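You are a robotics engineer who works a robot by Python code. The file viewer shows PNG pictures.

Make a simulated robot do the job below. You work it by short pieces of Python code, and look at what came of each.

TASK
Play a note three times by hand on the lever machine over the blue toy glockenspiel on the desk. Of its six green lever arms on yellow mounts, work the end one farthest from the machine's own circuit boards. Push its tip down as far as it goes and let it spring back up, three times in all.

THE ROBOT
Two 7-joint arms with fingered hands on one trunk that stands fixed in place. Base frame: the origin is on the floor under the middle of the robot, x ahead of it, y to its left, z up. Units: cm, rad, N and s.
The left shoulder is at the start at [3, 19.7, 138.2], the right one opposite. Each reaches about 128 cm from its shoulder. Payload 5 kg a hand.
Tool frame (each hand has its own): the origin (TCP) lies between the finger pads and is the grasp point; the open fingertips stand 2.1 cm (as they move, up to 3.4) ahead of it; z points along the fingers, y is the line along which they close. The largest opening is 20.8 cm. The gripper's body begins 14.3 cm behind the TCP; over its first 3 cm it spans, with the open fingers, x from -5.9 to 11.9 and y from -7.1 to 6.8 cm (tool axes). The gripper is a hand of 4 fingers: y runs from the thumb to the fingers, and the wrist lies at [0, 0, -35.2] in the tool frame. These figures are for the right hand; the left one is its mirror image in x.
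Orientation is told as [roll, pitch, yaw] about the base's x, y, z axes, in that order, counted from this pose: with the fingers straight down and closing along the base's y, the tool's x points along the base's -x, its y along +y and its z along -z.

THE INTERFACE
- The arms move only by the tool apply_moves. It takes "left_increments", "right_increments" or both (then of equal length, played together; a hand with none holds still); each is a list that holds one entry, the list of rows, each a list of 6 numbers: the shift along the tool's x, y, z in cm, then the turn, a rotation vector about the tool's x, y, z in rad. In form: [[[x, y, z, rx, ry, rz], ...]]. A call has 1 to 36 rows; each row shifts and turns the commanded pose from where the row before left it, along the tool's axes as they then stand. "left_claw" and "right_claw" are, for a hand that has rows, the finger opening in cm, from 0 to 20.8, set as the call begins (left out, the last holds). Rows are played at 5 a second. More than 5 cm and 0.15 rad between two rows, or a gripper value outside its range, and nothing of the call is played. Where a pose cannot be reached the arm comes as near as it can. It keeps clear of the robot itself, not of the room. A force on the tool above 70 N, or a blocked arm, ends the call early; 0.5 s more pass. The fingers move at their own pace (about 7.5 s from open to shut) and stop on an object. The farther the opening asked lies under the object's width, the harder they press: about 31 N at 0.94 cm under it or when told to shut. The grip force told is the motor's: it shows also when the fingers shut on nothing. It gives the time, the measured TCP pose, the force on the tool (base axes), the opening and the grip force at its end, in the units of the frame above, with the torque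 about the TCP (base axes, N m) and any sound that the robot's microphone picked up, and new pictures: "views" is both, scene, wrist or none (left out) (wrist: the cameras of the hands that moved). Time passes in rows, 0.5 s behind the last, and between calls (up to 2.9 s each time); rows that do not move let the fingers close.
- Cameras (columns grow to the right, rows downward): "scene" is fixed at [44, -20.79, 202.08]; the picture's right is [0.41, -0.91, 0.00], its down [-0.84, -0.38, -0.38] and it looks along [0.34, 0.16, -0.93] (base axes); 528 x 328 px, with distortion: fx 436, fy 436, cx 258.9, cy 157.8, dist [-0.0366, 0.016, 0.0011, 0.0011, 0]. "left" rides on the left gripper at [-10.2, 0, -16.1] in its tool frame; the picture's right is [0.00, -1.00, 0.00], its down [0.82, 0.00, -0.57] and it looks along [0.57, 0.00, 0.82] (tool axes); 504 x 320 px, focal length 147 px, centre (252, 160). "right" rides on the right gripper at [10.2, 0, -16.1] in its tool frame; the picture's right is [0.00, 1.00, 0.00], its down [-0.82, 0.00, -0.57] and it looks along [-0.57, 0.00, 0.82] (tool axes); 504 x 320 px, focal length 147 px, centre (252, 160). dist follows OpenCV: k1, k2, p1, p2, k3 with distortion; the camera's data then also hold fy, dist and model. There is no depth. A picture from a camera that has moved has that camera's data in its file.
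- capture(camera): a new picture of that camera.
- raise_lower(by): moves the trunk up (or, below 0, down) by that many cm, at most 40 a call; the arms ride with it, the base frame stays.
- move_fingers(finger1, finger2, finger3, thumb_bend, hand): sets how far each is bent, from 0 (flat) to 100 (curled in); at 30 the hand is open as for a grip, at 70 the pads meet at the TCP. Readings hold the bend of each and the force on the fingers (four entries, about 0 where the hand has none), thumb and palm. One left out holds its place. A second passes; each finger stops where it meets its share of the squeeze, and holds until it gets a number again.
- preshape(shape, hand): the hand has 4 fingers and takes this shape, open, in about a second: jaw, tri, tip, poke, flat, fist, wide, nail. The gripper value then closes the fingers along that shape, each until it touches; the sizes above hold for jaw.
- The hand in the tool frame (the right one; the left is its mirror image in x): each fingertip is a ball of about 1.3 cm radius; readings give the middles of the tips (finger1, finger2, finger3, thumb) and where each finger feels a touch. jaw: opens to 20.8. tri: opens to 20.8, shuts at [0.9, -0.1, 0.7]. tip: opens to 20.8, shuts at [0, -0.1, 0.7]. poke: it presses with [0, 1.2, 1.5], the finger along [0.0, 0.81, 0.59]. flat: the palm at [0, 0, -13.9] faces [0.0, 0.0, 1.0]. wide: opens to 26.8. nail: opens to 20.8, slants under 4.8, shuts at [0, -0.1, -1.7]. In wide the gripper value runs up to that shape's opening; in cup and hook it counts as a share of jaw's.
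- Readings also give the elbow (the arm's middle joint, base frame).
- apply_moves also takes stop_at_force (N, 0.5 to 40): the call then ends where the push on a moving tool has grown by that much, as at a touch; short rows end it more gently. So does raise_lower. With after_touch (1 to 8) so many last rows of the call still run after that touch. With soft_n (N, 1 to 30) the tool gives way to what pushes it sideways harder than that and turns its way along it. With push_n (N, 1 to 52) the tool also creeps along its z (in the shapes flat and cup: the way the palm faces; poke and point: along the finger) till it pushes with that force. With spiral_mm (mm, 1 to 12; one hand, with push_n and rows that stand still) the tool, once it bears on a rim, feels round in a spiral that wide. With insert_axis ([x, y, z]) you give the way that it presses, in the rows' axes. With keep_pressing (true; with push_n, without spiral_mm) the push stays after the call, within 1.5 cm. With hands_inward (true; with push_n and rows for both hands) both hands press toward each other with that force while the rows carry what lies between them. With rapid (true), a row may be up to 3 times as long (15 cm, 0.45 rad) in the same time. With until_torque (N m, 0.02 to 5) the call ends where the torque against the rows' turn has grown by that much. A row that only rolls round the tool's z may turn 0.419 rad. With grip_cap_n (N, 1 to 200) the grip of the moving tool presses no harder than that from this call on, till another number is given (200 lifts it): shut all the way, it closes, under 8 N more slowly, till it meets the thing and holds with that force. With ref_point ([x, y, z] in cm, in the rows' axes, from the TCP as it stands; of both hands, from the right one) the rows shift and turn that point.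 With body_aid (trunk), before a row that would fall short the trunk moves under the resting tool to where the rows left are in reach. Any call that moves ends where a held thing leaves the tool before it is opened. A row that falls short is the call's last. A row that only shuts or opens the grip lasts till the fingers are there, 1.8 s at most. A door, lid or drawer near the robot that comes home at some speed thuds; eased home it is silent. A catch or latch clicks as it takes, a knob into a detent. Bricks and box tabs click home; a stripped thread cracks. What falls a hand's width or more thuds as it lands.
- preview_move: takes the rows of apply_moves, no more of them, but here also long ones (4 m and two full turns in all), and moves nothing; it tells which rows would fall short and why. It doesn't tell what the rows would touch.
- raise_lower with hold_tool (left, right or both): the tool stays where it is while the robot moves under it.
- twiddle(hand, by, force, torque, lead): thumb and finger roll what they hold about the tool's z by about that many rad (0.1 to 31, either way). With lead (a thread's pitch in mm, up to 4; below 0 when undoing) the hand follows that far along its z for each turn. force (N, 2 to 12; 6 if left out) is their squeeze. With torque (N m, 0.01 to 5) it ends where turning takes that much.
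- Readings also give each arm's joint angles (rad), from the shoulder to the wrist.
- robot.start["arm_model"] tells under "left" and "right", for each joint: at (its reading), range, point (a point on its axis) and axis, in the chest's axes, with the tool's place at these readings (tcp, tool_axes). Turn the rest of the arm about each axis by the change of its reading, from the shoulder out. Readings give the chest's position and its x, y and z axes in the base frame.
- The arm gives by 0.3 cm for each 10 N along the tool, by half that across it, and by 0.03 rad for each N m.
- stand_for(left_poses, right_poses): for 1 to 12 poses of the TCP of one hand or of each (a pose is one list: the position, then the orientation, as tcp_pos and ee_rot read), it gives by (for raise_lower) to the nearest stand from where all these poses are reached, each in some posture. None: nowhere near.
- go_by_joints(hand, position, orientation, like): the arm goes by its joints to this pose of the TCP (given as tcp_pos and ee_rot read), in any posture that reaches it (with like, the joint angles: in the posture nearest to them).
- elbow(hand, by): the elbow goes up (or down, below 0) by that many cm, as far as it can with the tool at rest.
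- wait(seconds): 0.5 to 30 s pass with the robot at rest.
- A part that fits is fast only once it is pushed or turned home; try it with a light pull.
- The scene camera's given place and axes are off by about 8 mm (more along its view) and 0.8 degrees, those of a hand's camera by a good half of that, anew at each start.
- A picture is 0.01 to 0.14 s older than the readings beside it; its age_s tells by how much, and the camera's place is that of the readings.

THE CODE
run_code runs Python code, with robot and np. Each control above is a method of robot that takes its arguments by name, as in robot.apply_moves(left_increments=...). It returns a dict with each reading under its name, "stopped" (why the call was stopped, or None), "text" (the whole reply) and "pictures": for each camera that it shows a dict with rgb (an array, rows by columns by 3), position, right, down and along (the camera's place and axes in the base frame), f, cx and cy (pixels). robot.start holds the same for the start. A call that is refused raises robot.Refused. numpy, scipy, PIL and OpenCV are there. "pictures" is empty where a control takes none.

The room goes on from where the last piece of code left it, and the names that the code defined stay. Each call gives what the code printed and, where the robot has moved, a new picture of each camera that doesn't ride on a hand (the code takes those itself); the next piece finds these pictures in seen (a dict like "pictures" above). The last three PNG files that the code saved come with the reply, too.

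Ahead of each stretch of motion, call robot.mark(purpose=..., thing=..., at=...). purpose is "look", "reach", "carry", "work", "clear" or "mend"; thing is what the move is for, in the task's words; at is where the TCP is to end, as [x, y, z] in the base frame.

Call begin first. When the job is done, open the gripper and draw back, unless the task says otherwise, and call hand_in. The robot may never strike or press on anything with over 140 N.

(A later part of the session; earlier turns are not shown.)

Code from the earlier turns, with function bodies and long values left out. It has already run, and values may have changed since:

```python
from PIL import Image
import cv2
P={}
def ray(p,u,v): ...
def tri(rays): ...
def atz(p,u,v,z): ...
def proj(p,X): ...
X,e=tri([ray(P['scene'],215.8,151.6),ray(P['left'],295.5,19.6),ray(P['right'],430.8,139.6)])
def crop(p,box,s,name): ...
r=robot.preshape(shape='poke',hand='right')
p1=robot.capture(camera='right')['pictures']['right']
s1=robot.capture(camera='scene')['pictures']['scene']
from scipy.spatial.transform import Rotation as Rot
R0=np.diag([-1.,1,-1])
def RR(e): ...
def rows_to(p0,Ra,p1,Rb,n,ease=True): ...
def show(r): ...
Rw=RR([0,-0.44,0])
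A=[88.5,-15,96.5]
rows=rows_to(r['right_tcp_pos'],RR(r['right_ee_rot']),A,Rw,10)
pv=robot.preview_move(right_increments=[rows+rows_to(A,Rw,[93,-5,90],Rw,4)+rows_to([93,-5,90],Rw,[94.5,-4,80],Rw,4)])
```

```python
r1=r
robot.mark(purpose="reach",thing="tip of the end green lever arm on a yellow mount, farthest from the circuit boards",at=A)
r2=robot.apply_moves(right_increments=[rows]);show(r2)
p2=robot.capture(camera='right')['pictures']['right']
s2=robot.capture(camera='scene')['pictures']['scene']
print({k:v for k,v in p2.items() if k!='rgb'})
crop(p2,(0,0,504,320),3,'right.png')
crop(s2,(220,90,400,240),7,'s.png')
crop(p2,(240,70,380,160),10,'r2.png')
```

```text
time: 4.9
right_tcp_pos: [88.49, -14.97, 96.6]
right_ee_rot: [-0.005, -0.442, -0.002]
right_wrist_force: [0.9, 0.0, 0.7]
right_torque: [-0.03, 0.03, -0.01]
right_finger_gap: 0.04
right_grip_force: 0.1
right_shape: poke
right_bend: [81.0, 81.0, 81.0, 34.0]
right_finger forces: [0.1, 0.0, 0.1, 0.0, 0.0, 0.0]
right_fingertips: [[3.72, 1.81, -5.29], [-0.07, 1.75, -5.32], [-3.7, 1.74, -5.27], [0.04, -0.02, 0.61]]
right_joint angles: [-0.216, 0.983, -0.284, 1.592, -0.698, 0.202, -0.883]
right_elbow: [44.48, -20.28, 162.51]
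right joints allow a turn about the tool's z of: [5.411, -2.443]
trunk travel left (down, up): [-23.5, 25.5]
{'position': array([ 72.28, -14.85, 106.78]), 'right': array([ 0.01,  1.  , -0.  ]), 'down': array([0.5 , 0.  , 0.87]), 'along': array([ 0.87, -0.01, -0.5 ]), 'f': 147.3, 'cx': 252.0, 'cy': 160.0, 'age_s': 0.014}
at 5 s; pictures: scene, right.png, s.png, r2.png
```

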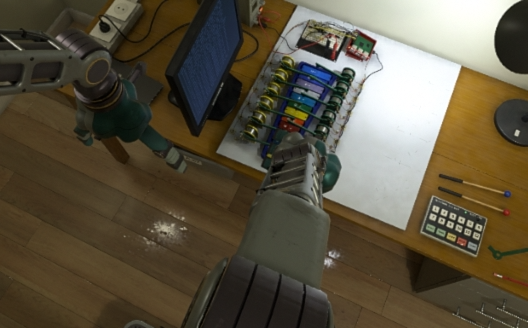

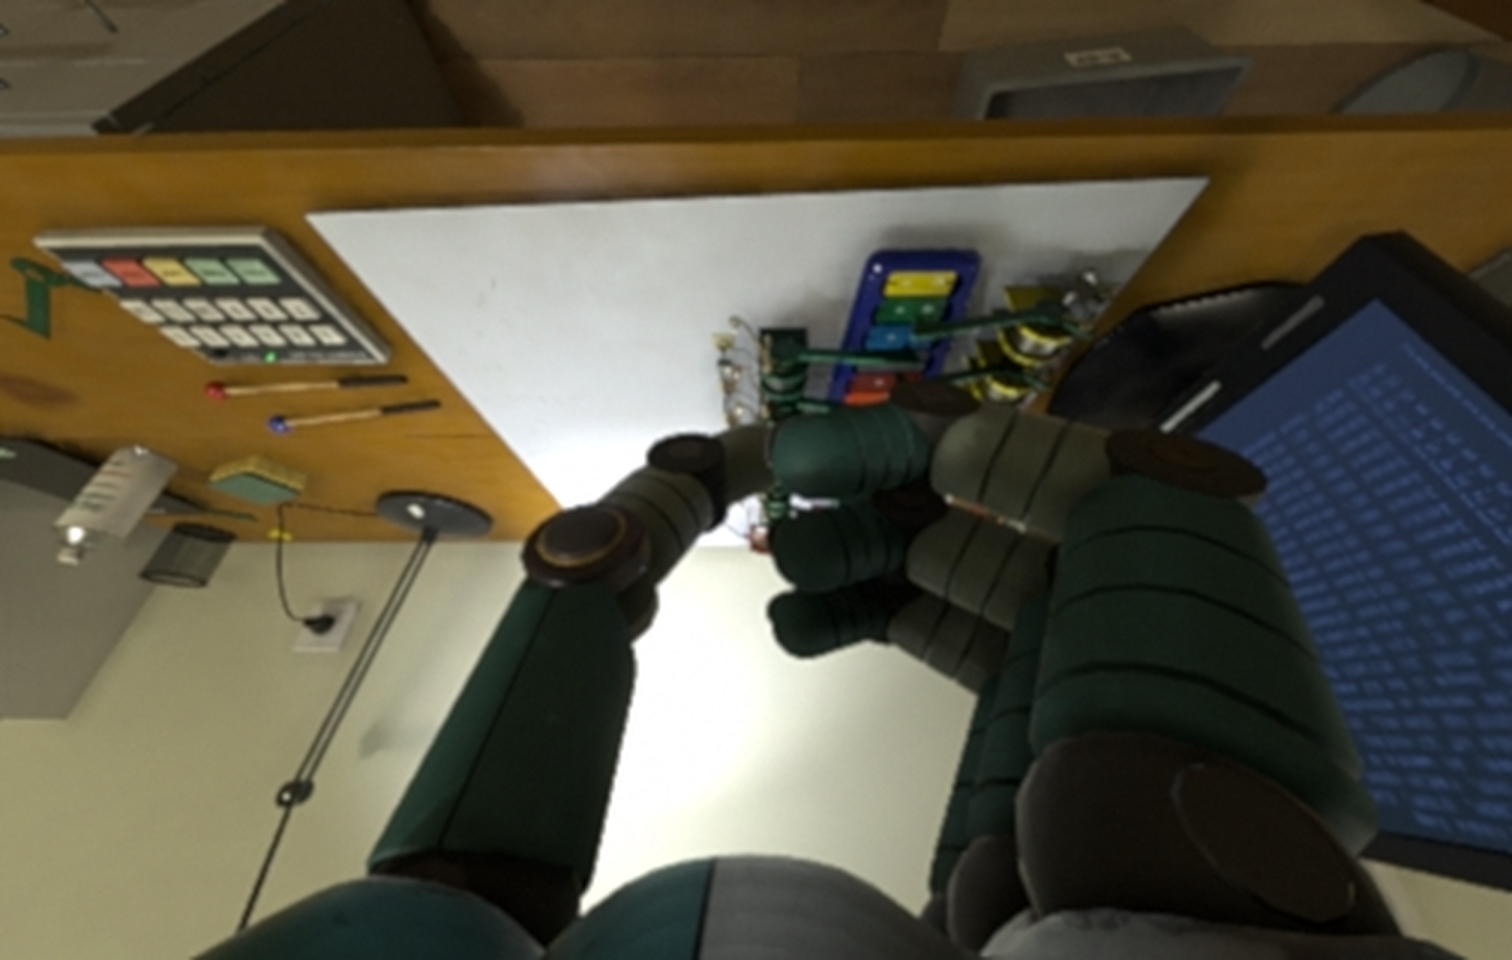

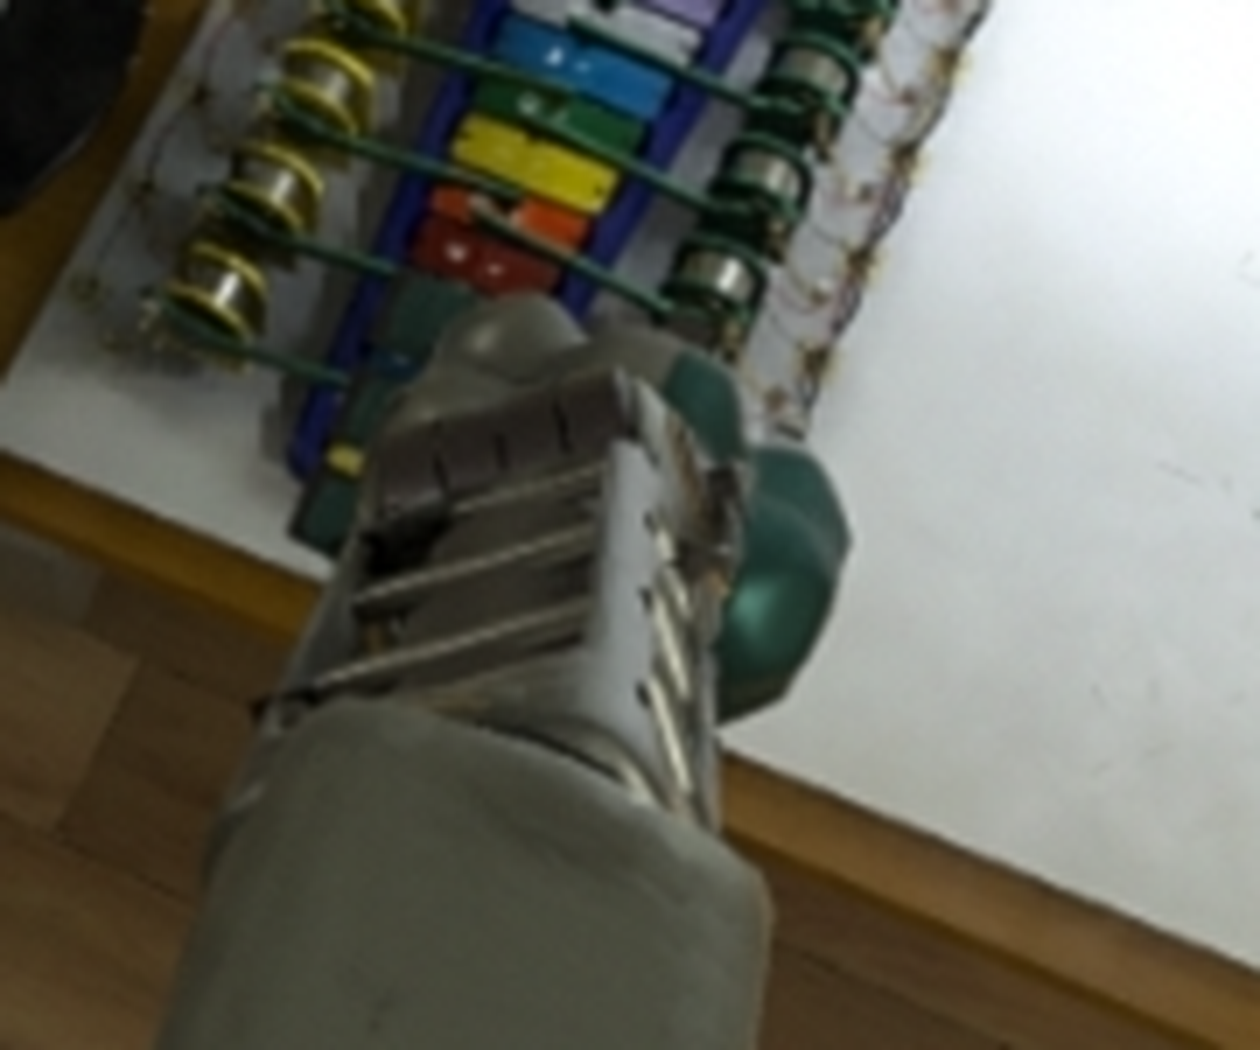

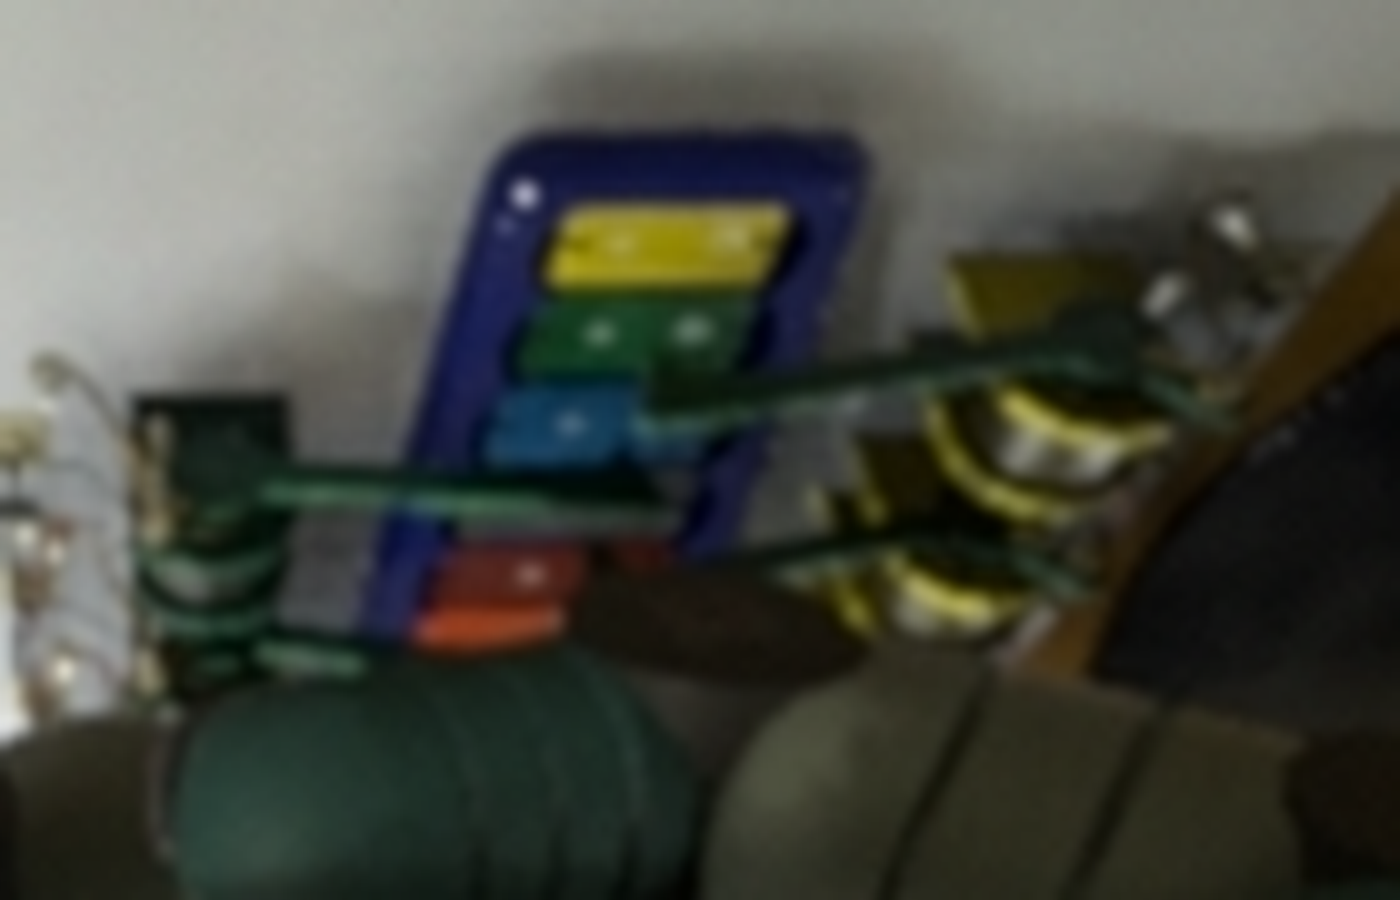

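```python
s0=P['scene']
print('tip',tri([ray(s0,232+675/14,105+592/14),ray(p2,303.2,112.8)]))
print('tip2',tri([ray(s0,232+650/14,105+440/14),ray(p2,308,121.2)]))
print('ykey',tri([ray(s0,232+603/14,105+718/14),ray(p2,306.8,94.8)]))
print('corner',tri([ray(s0,216.3,152),ray(p2,403,59.3)]),tri([ray(p1,431,140),ray(p2,403,59.3)]))
from PIL import ImageDraw
def sheet(items,name,h=12,s=12,cols=5):
    W=2*h*s;rows=(len(items)+cols-1)//cols
    S=Image.new('RGB',(cols*(W+4),rows*(W+4)))
    for i,(lab,p,u,v) in enumerate(items):
        im=Image.fromarray(p['rgb']).transform((W,W),Image.EXTENT,(u-h,v-h,u+h,v+h),Image.BICUBIC)
        im=Image.fromarray((255*(np.array(im)/255.)**0.7).astype(np.uint8))
        d=ImageDraw.Draw(im);c=W/2
        for a,b in [(-14,-4),(4,14)]:
            d.line([c+a,c,c+b,c],fill='magenta');d.line([c,c+a,c,c+b],fill='magenta')
        d.text((2,2),f'{lab} {u:.1f},{v:.1f}',fill='red')
        S.paste(im,((i%cols)*(W+4),(i//cols)*(W+4)))
    S.save(name)
cams={'s0':s0,'s2':s2,'p1':p1,'p2':p2,'l':P['left']}
obs={'NL':{'s0':(216.3,152.3),'p1':(431,140),'p2':(403.3,59.3),'l':(296,20)},
'NR':{'s2':(404,230.5),'p1':(223.5,146.3),'p2':(101.5,71.5)},
'FR':{'s2':(461.5,65.7),'p1':(237,247)},
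'red':{'s2':(506.7,212.3),'p1':(160.3,189.7),'p2':(71.7,130.3)},
'blue':{'s2':(507.3,194),'p2':(93,141.5)},
'ykey':{'s0':(275.1,156.3),'p2':(306.8,94.8)},
'cy':{'s2':(455,237),'p1':(183.7,158.5),'p2':(55.7,90.3)},
}
sheet([(k+' '+c,cams[c],*uv) for k in obs for c,uv in obs[k].items()],'sh.png')
```

```text
tip (array([93.09, -5.11, 84.11]), [np.float64(0.23485115432317313), np.float64(0.23485115432318082)])
tip2 (array([96.49, -2.98, 83.1 ]), [np.float64(0.3465245083724269), np.float64(0.3465245083724598)])
ykey (array([90.78, -4.63, 81.73]), [np.float64(0.174292050481719), np.float64(0.17429205048172963)])
corner (array([86.77, 13.2 , 76.61]), [np.float64(0.15109388776471475), np.float64(0.15109388776468424)]) (array([86.52, 12.44, 77.43]), [np.float64(0.01813668827160654), np.float64(0.0181366882715675)])
at 5 s; pictures: sh.png
```

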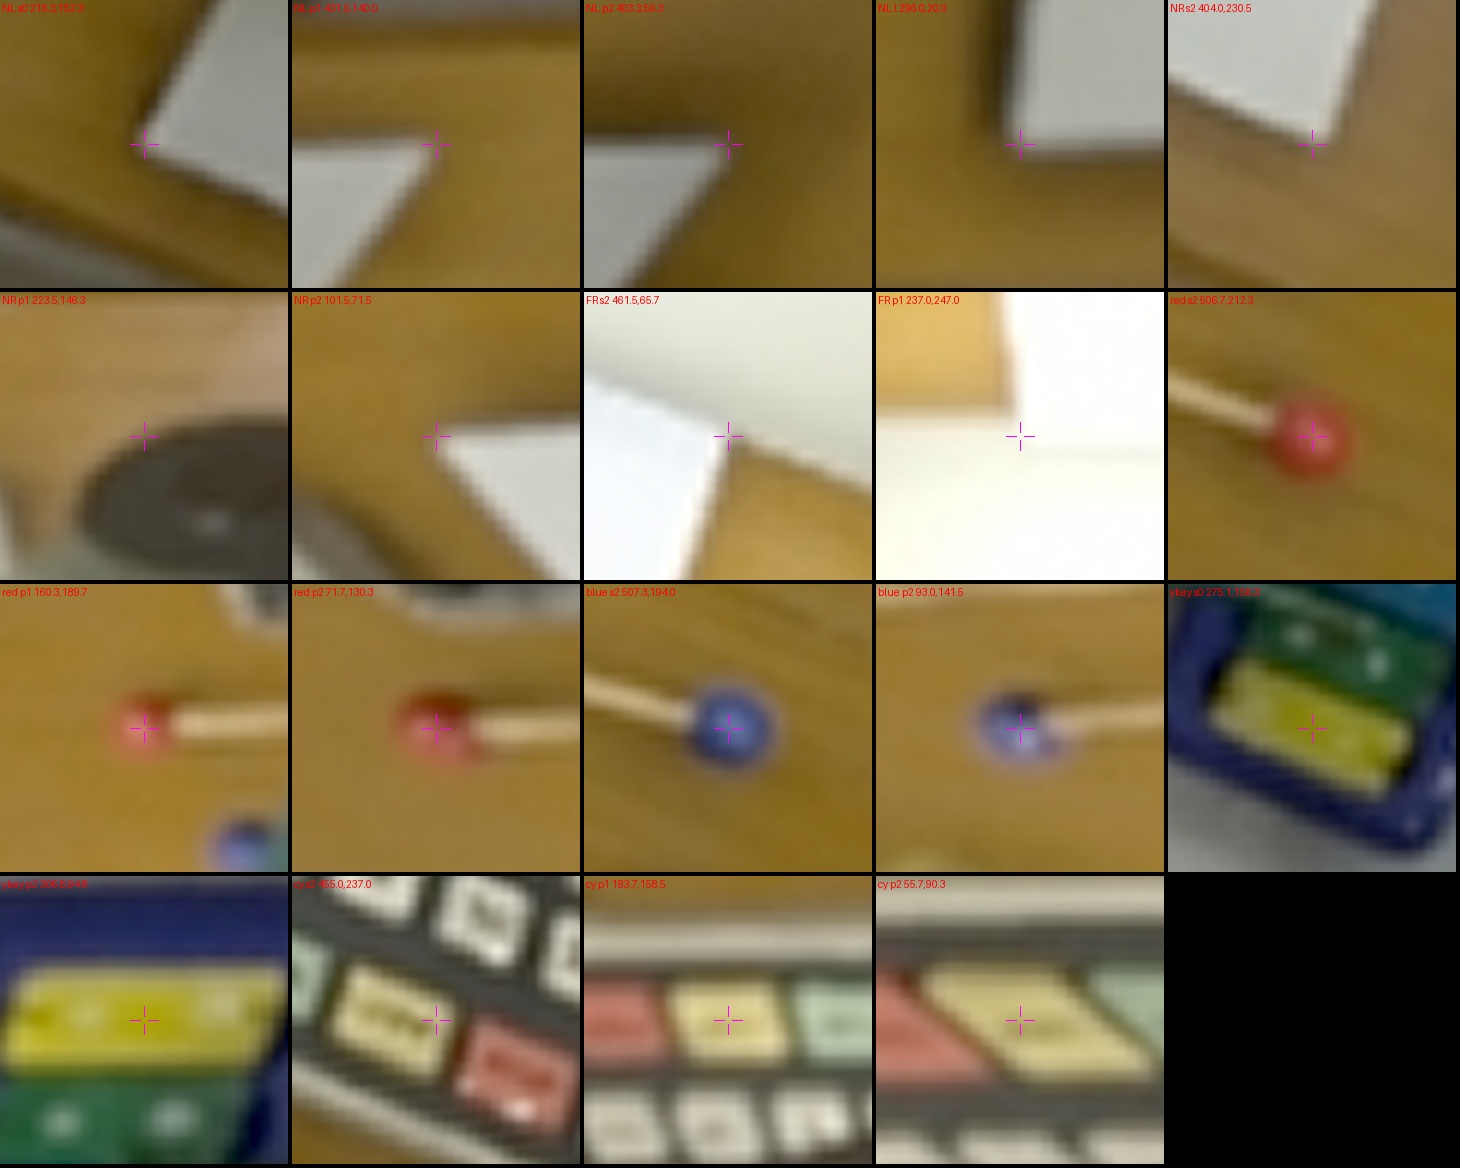

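```python
B=[92.6,-4.5,92.0]
robot.mark(purpose="reach",thing="tip of the end green lever arm on a yellow mount, farthest from the circuit boards",at=B)
r3=robot.apply_moves(right_increments=[rows_to(A,Rw,B,Rw,6)]);show(r3)
p3=robot.capture(camera='right')['pictures']['right']
print({k:v for k,v in p3.items() if k!='rgb'})
crop(p3,(0,0,504,320),3,'right.png')
crop(p3,(190,75,340,175),10,'r2.png')
```

```text
time: 6.5
right_tcp_pos: [92.58, -4.48, 92.26]
right_ee_rot: [-0.008, -0.438, 0.0]
right_wrist_force: [0.4, 1.6, 0.0]
right_torque: [0.02, 0.0, -0.02]
right_finger_gap: 0.04
right_grip_force: 0.2
right_shape: poke
right_bend: [81.0, 81.0, 81.0, 34.0]
right_finger forces: [0.1, 0.0, 0.0, 0.1, 0.0, 0.0]
right_fingertips: [[3.72, 1.81, -5.29], [-0.07, 1.75, -5.32], [-3.7, 1.74, -5.27], [0.04, -0.02, 0.61]]
right_joint angles: [-0.295, 1.175, -0.262, 1.367, -0.656, 0.297, -0.81]
right_elbow: [47.06, -13.39, 156.45]
right joints allow a turn about the tool's z of: [5.236, -2.443]
trunk travel left (down, up): [-23.5, 25.5]
{'position': array([ 76.46,  -4.3 , 102.44]), 'right': array([ 0.01,  1.  , -0.01]), 'down': array([0.5 , 0.  , 0.87]), 'along': array([ 0.87, -0.01, -0.5 ]), 'f': 147.3, 'cx': 252.0, 'cy': 160.0, 'age_s': 0.035}
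at 6 s; pictures: scene, right.png, r2.png
```

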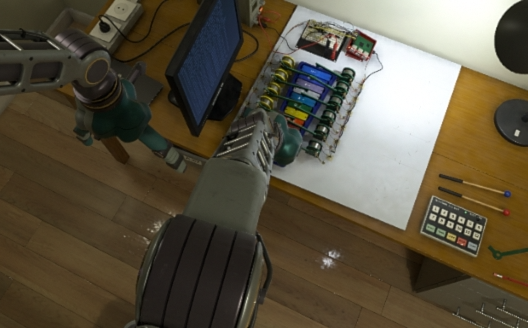

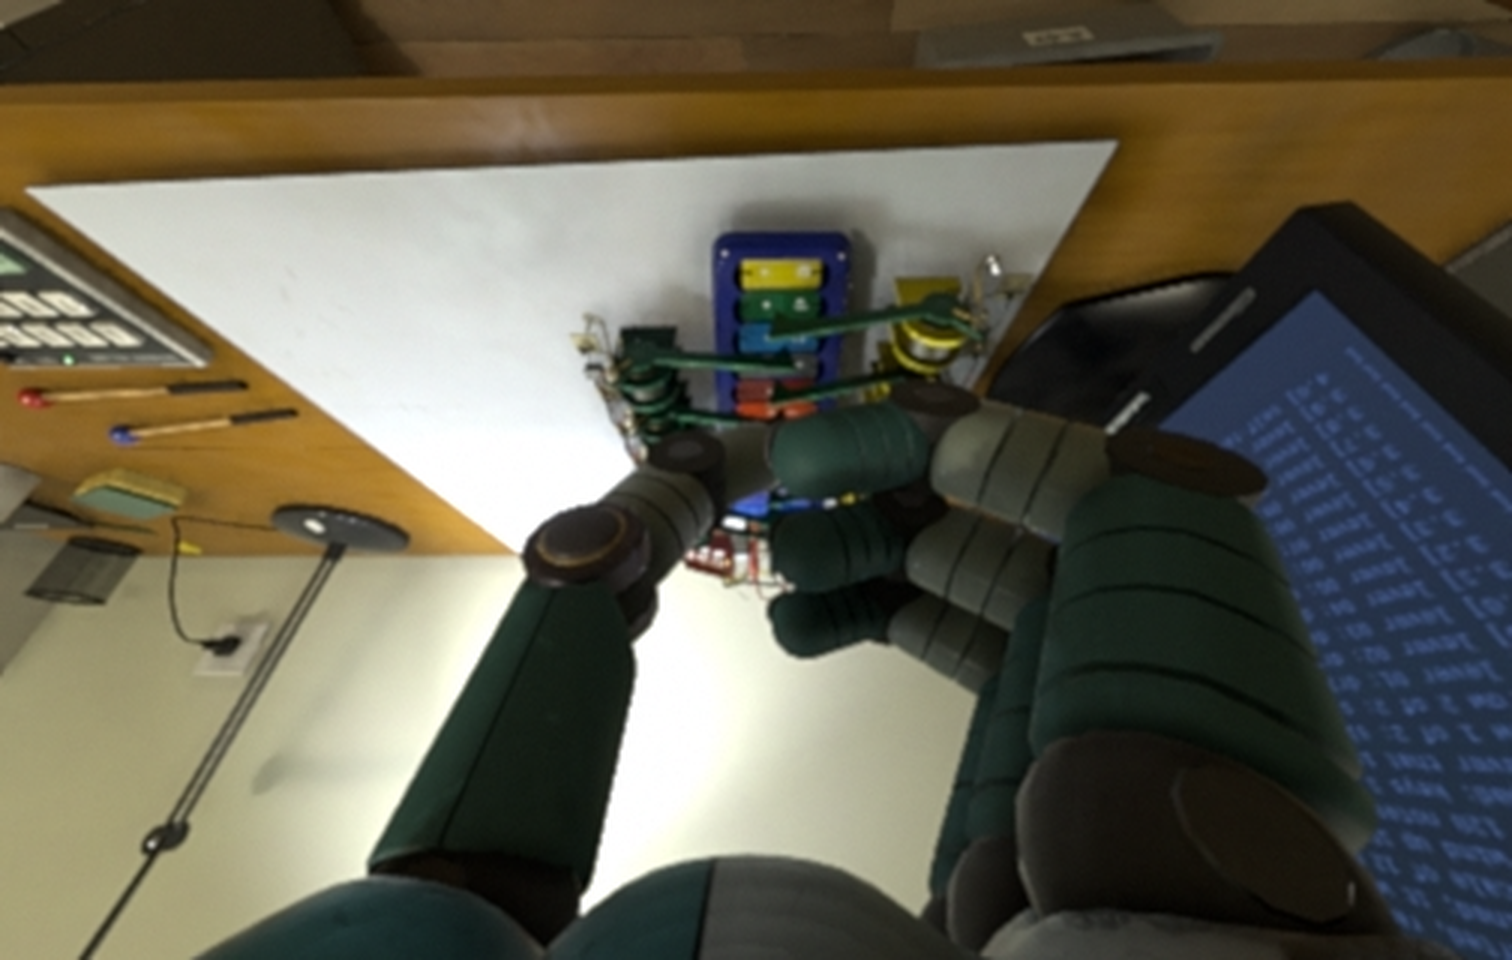

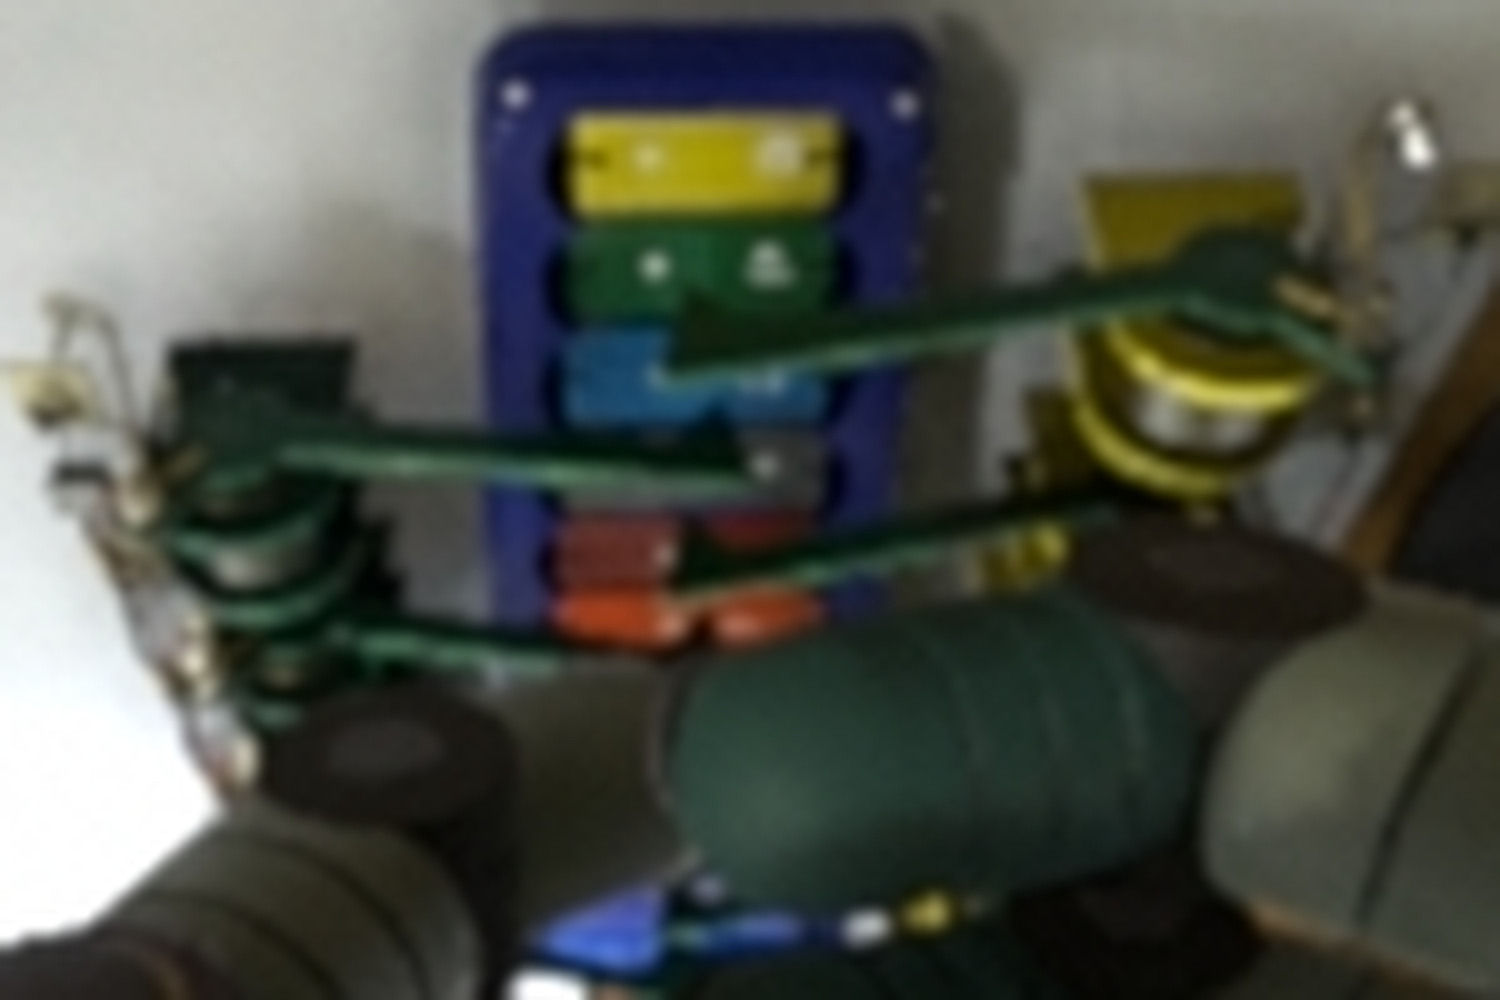

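```python
p0=P['right'];r0=robot.start
def toolcam(p,r):
    R=RR(r['right_ee_rot']);t=np.array(r['right_tcp_pos'])
    return dict(position=R.T@(p['position']-t),right=R.T@p['right'],down=R.T@p['down'],along=R.T@p['along'],f=p['f'],cx=p['cx'],cy=p['cy'],rgb=p['rgb'])
np.set_printoptions(precision=3,suppress=True)
for p,r_ in [(p0,r0),(p1,r1),(p2,r2),(p3,r3)]:
    c=toolcam(p,r_);print(c['position'],c['right'],c['along'])
def sph(c,X,rad,n=40):
    X=np.array(X,float);d=X-c['position'];L=np.linalg.norm(d);d/=L
    a=np.cross(d,[0.3,0.5,0.1]);a/=np.linalg.norm(a);b=np.cross(d,a);s=rad/L
    return np.array([proj(c,c['position']+d*np.sqrt(1-s*s)+s*(np.cos(t)*a+np.sin(t)*b)) for t in np.linspace(0,2*np.pi,n)])
def ov(c,tips,box,s):
    im=Image.fromarray((255*(c['rgb']/255.)**0.6).astype(np.uint8)).crop(box).resize(((box[2]-box[0])*s,(box[3]-box[1])*s),Image.BICUBIC);d=ImageDraw.Draw(im)
    for X in tips:
        for u,v in sph(c,X,1.3):
            x,y=(u-box[0])*s,(v-box[1])*s;d.ellipse([x-1.5,y-1.5,x+1.5,y+1.5],fill='magenta')
    return im
ov(toolcam(p0,r0),r0['right_fingertips'],(130,100,380,200),6).save('a.png')
ov(toolcam(p2,r2),r2['right_fingertips'],(200,115,330,230),9).save('b.png')
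cams.update(p0=p0,p3=p3)
obs={'NL':{'s0':(216.1,152.3),'p1':(431.2,139.6),'p2':(403.5,59.2),'l':(295.7,20.4),'p3':(372.8,46.8)},
'NR':{'s2':(405.3,231.0),'p0':(223.5,146.3),'p2':(101.3,71.3),'p3':(7.7,62.7)},
'red':{'s2':(506.6,212.7),'p1':(160.3,189.5),'p2':(71.9,130.3),'p3':(11.3,132.7)},
'blue':{'s2':(507.5,194),'p2':(93,141.4),'p3':(41.5,145)},
'ykey':{'s0':(275.0,156.3),'p2':(306.7,94.6),'p3':(260.5,91.5)},
'cy':{'s2':(451.4,237),'p1':(183.7,158.7),'p2':(57,90.4)},
'tip':{'s0':(280.2,147.3),'p2':(303.2,112.8),'p3':(256.5,113.0)},
'tip2':{'s0':(278.4,136.4),'p2':(308,121.2),'p3':(265.3,123.6)},
'tip3':{'s0':(287.8,132),'p3':(257.3,135)},
'tail':{'s0':(240.5,131.5),'p2':(364,112.3),'p3':(327.5,113)},
'lab':{'p0':(364,114.7),'p2':(366,19),'p3':(352.5,12.7)},
'scr':{'s0':(198.7,126),'p0':(491,164.5),'p2':(459,99.5),'p3':(438.5,96.8)},
'led':{'p0':(185.8,179.3),'p2':(90.2,119),'p3':(23,120)},
}
it=[(k+' '+c,cams[c],*uv) for k in obs for c,uv in obs[k].items()]
sheet(it,'sh.png',h=9,s=11,cols=7)
```

```text
[ 10.236   0.064 -16.12 ] [-0.002  1.    -0.003] [-0.574  0.001  0.819]
[ 10.226   0.076 -16.12 ] [-0.002  1.    -0.003] [-0.573  0.001  0.819]
[ 10.298   0.007 -16.136] [-0.002  1.    -0.   ] [-0.57  -0.001  0.822]
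[ 10.281   0.052 -16.057] [-0.003  1.     0.001] [-0.571 -0.002  0.821]
at 6 s; pictures: a.png, b.png, sh.png
```

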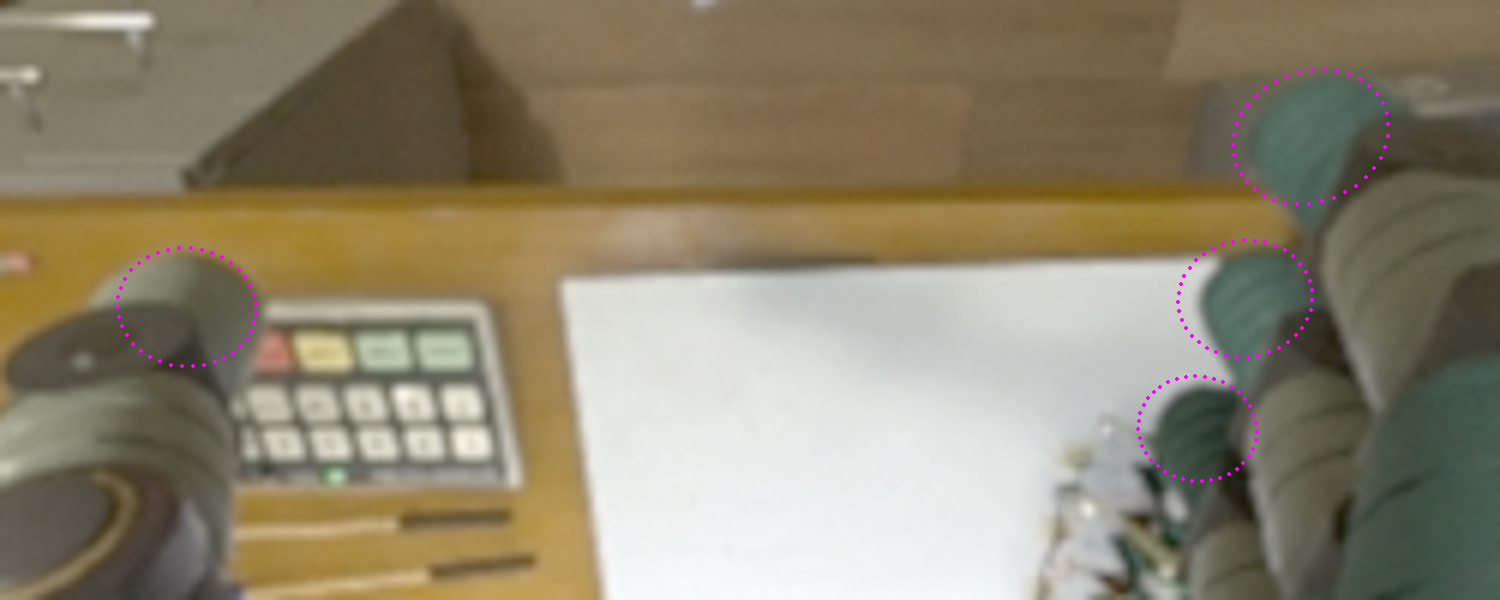

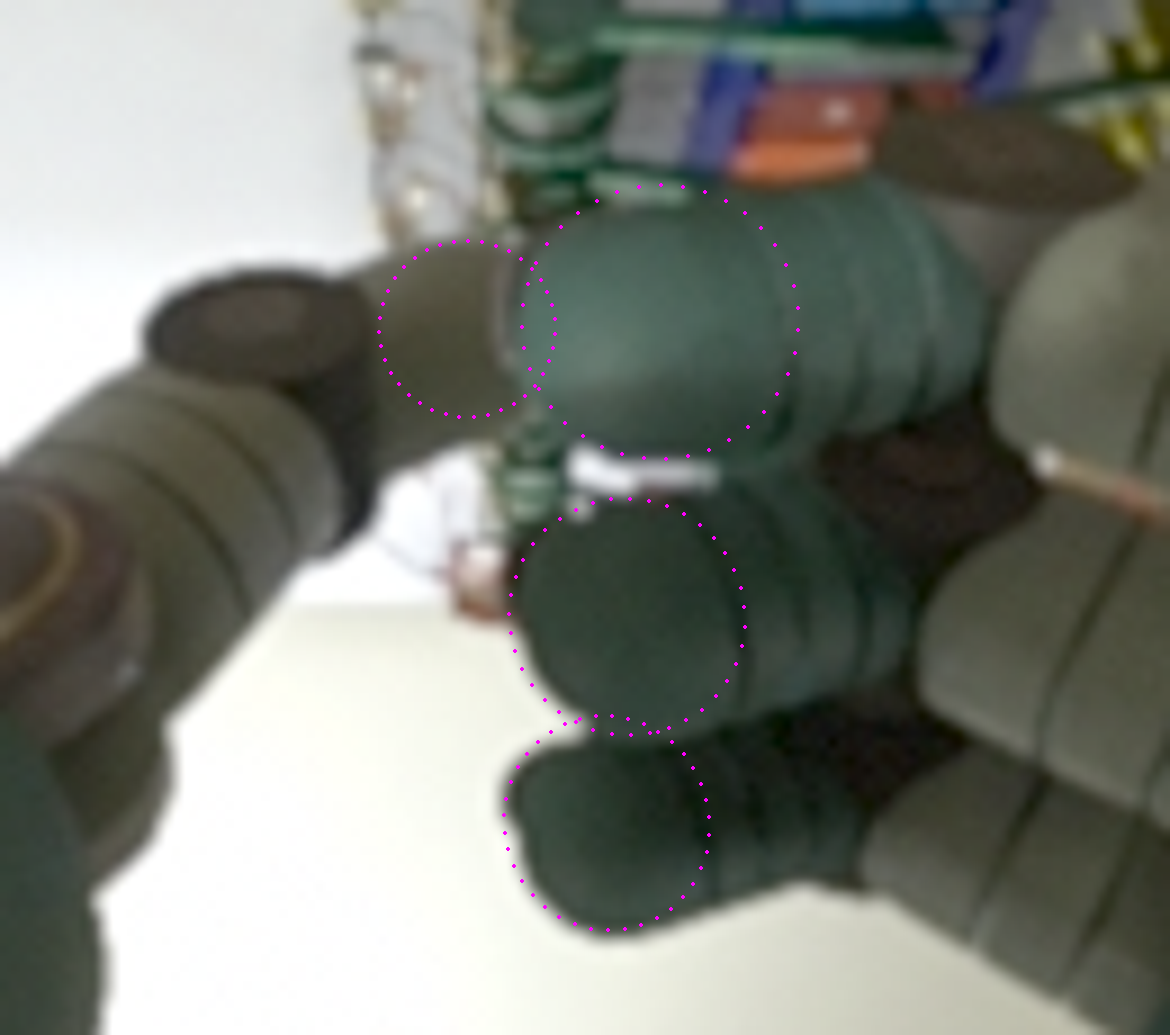

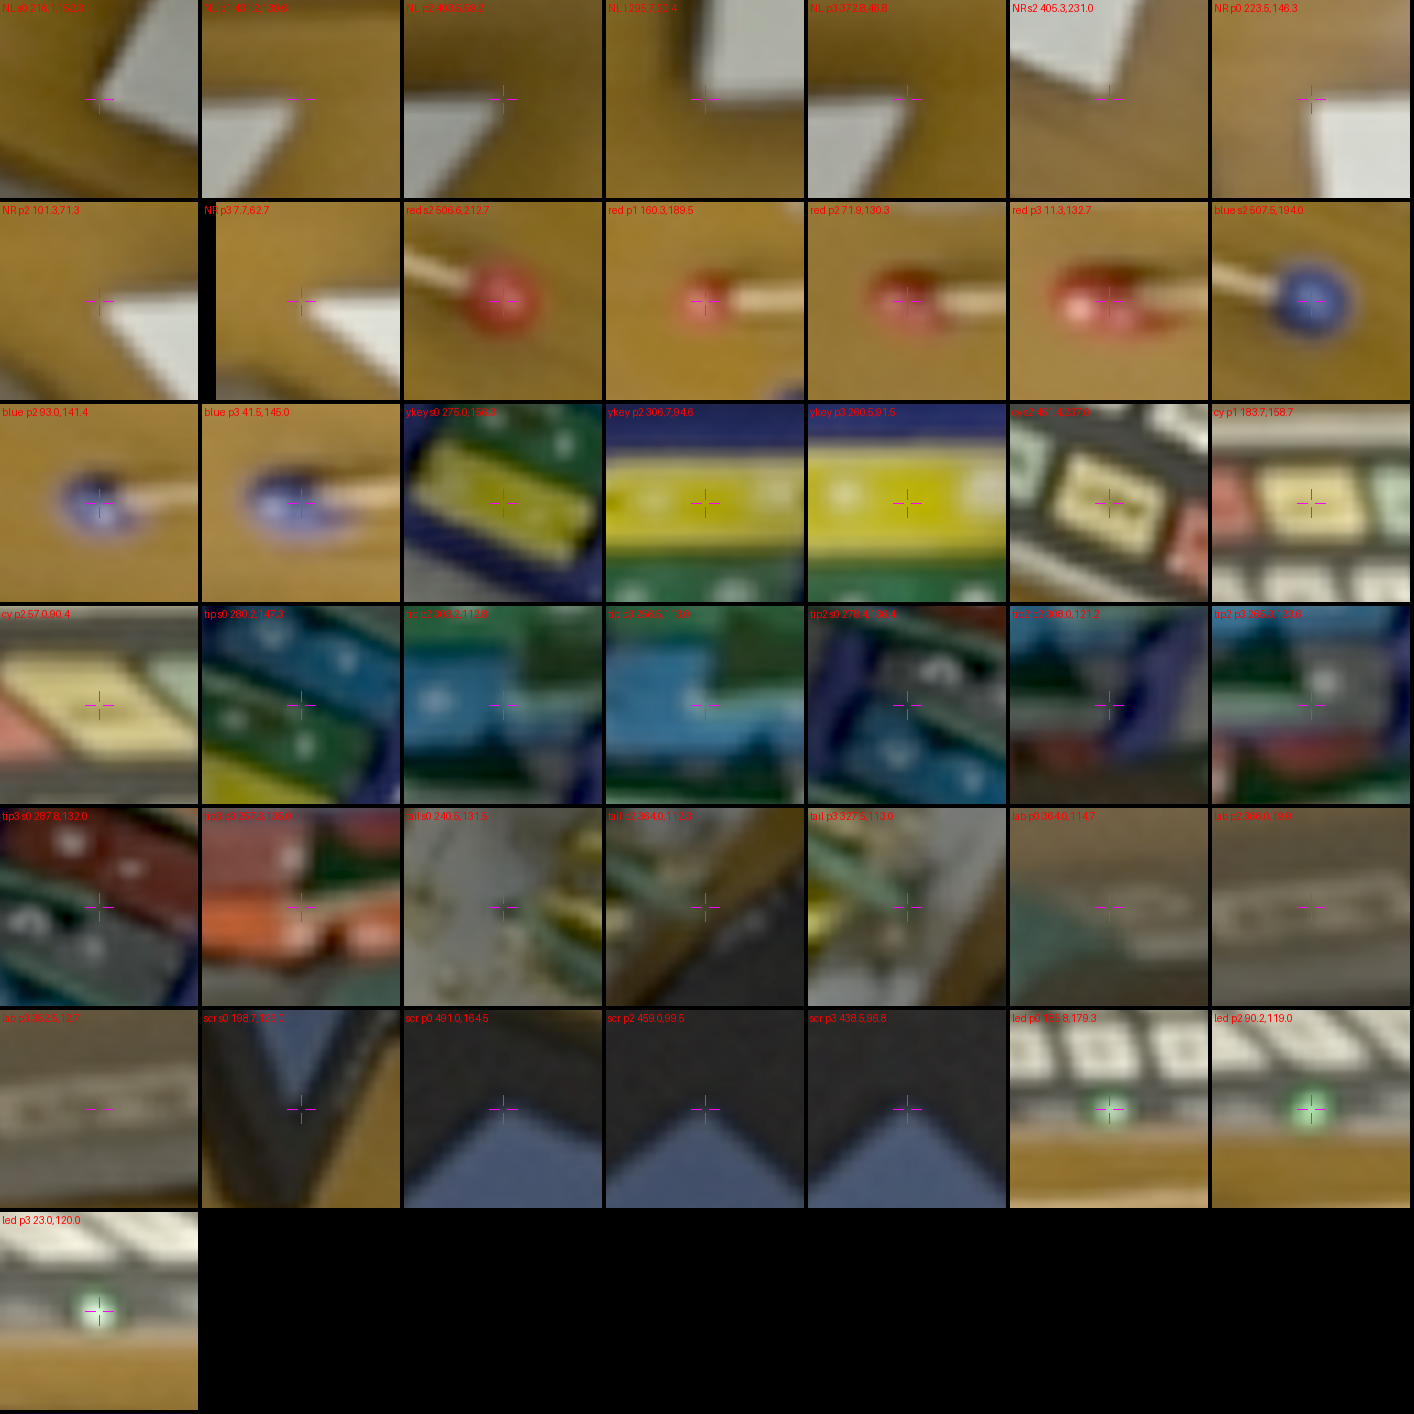

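```python
from scipy.optimize import least_squares
obs['lab'].pop('p0');obs['lab']['p1']=(363.5,114.7)
obs['tail']['s0']=(241,131.7);obs['tail']['p2']=(363.3,112);obs['tail']['p3']=(327,112.7)
obs['tip']['p2']=(303.5,112.8);obs['tip3']['s0']=(287.5,131.6)
fo=[]
for i,sft in enumerate([(2.5,1.0),(3.3,1.5),(2.8,1.5),(1.0,1.2)]): fo.append((r0['right_fingertips'][i],proj(toolcam(p0,r0),r0['right_fingertips'][i])+sft))
for i,sft in enumerate([(0.5,1.0),(1,1),(0.7,1.3),(1,1.2)]): fo.append((r2['right_fingertips'][i],proj(toolcam(p2,r2),r2['right_fingertips'][i])+sft))
reads={'p0':r0,'p1':r1,'p2':r2,'p3':r3}
def adj(p,d):
    M=np.c_[p['right'],p['down'],p['along']];M2=M@Rot.from_rotvec(d[3:]).as_matrix()
    q=dict(p);q['position']=p['position']+M@d[:3];q['right'],q['down'],q['along']=M2.T;return q
def fit():
    global C,PT,TC
    tcs=[toolcam(cams[k],reads[k]) for k in reads]
    tc=dict(tcs[0])
    for k in ['position','right','down','along']: tc[k]=np.mean([t[k] for t in tcs],0)
    names=list(obs);hp=list(reads)
    def unpack(x):
        C={'s0':adj(s0,x[:6]),'s2':adj(s2,x[:6]),'l':adj(P['left'],x[12:18])}
        for i,k in enumerate(hp): C[k]=adj(cams[k],x[6:12]+x[18+6*i:24+6*i])
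        return C,dict(zip(names,x[18+6*len(hp):].reshape(-1,3)))
    def res(x):
        C,PT=unpack(x);e=[]
        for k in names:
            for c,uv in obs[k].items(): e+=list((proj(C[c],PT[k])-uv)/0.4)
        t=adj(tc,x[6:12])
        for X,uv in fo: e+=list((proj(t,X)-uv)/[1.5,1.0])
        e+=list(x[:6]/[.6,.6,1.2,.01,.01,.01])+list(x[6:12]/[.3,.3,.5,.006,.006,.006])+list(x[12:18]/[.3,.3,.5,.006,.006,.006])
        e+=list((x[18:18+6*len(hp)].reshape(-1,6)/[.05,.05,.05,.002,.002,.002]).ravel())
        e.append((PT['NL'][2]-PT['NR'][2])/0.1);e.append((PT['red'][2]-PT['blue'][2])/0.1)
        return np.array(e)
    x0=np.r_[np.zeros(18+6*len(hp)),np.concatenate([tri([ray(cams[c],*uv) for c,uv in obs[k].items()])[0] for k in names])]
    S=least_squares(res,x0,loss='soft_l1');C,PT=unpack(S.x);TC=adj(tc,S.x[6:12])
    sd=np.sqrt(np.diag(np.linalg.inv(S.jac.T@S.jac)))[18+6*len(hp):].reshape(-1,3)
    print('cost',S.cost,len(S.fun)-len(S.x),'scene',S.x[:6],'hand',S.x[6:12])
    for k,s_ in zip(names,sd): print(k,PT[k],s_,{c:np.round(proj(C[c],PT[k])-uv,1).tolist() for c,uv in obs[k].items()})
fit()
```

```text
cost 14.720018815862566 65 scene [-0.098 -0.118  2.408  0.008 -0.002 -0.011] hand [ 0.05  -0.133  0.162  0.001 -0.01   0.006]
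NL [87.907 14.304 75.238] [0.199 0.21  0.193] {'s0': [-0.0, 0.1], 'p1': [-0.1, 0.2], 'p2': [0.1, -0.2], 'l': [-0.0, 0.1], 'p3': [-0.0, 0.1]}
NR [ 89.256 -46.724  75.239] [0.209 0.166 0.191] {'s2': [-0.1, -0.5], 'p0': [-0.2, -0.0], 'p2': [-0.2, -0.0], 'p3': [0.1, -0.1]}
red [107.207 -72.627  75.225] [0.302 0.294 0.325] {'s2': [0.0, 0.0], 'p1': [-0.1, -0.1], 'p2': [0.3, -0.0], 'p3': [-0.1, 0.0]}
blue [113.121 -71.565  75.206] [0.325 0.308 0.332] {'s2': [-0.0, 0.1], 'p2': [0.2, 0.1], 'p3': [-0.1, 0.1]}
ykey [93.511 -3.174 77.89 ] [0.276 0.126 0.345] {'s0': [-0.0, -0.3], 'p2': [0.1, -0.0], 'p3': [-0.1, -0.1]}
cy [ 92.539 -59.125  76.63 ] [0.246 0.229 0.281] {'s2': [0.0, 0.1], 'p1': [0.1, -0.1], 'p2': [0.0, 0.2]}
tip [95.409 -3.917 81.397] [0.272 0.115 0.284] {'s0': [0.1, -0.2], 'p2': [0.2, -0.2], 'p3': [-0.1, 0.1]}
tip2 [98.442 -2.012 81.067] [0.351 0.162 0.342] {'s0': [0.2, 0.4], 'p2': [-0.2, 0.2], 'p3': [0.5, -0.0]}
tip3 [100.719  -3.752  82.076] [0.374 0.139 0.348] {'s0': [-0.4, -0.2], 'p3': [-0.3, -0.1]}
tail [94.931  8.502 81.977] [0.268 0.215 0.27 ] {'s0': [1.0, -0.1], 'p2': [-0.0, 0.0], 'p3': [0.2, -0.1]}
lab [101.809  40.877   9.57 ] [0.693 1.086 1.761] {'p2': [-0.1, 0.1], 'p3': [0.0, -0.1], 'p1': [0.0, -0.1]}
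scr [89.604 20.079 85.091] [0.248 0.357 0.246] {'s0': [-0.4, 0.7], 'p0': [-0.0, 0.1], 'p2': [-0.1, 0.2], 'p3': [0.0, -0.0]}
led [101.924 -61.297  75.825] [0.28  0.269 0.279] {'p0': [0.1, 0.0], 'p2': [-0.2, -0.1], 'p3': [0.1, 0.1]}
at 6 s; pictures: none, as the robot has not moved
```

```python
Cp=np.array([95.2,-3.2,85.1])
robot.mark(purpose="reach",thing="tip of the end green lever arm on a yellow mount, farthest from the circuit boards",at=Cp.tolist())
r4=robot.apply_moves(right_increments=[rows_to(B,Rw,Cp,Rw,6)],stop_at_force=4);show(r4)
p4=robot.capture(camera='right')['pictures']['right']
cams['p4']=p4;reads['p4']=r4
q=adj(p4,np.array([0.05,-0.133,0.162,0.001,-0.01,0.006]))
it=[(k,p4,*proj(q,X)) for k,X in PT.items()]
print([(a[0],round(a[2],1),round(a[3],1)) for a in it])
sheet([a for a in it if 0<a[2]<504 and 0<a[3]<320],'sh.png',h=10,s=14,cols=4)
crop(p4,(0,0,504,320),3,'right.png')
crop(p4,(180,80,350,180),9,'r2.png')
```

```text
time: 10.0
right_tcp_pos: [95.18, -3.17, 85.42]
right_ee_rot: [-0.004, -0.439, 0.001]
right_wrist_force: [0.5, 0.8, 0.2]
right_torque: [-0.04, 0.05, 0.02]
right_finger_gap: 0.04
right_grip_force: 0.0
right_shape: poke
right_bend: [81.0, 81.0, 81.0, 34.0]
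right_finger forces: [0.0, 0.1, 0.0, 0.0, 0.0, 0.1]
right_fingertips: [[3.72, 1.81, -5.29], [-0.07, 1.75, -5.32], [-3.7, 1.74, -5.27], [0.04, -0.02, 0.61]]
right_joint angles: [-0.246, 1.33, -0.239, 1.192, -0.653, 0.309, -0.82]
right_elbow: [49.33, -12.33, 148.72]
right joints allow a turn about the tool's z of: [5.061, -2.443]
trunk travel left (down, up): [-23.5, 25.5]
[('NL', np.float64(398.9), np.float64(49.2)), ('NR', np.float64(-72.3), np.float64(70.2)), ('red', np.float64(-32.1), np.float64(147.9)), ('blue', np.float64(7.6), np.float64(159.9)), ('ykey', np.float64(252.3), np.float64(105.2)), ('cy', np.float64(-119.4), np.float64(99.3)), ('tip', np.float64(247.3), np.float64(132.7)), ('tip2', np.float64(259.9), np.float64(143.2)), ('tip3', np.float64(249.7), np.float64(155.9)), ('tail', np.float64(337.1), np.float64(132.7)), ('lab', np.float64(358.1), np.float64(9.0)), ('scr', np.float64(497.4), np.float64(119.8)), ('led', np.float64(-25.3), np.float64(135.4))]
at 10 s; pictures: scene, sh.png, right.png, r2.png
```

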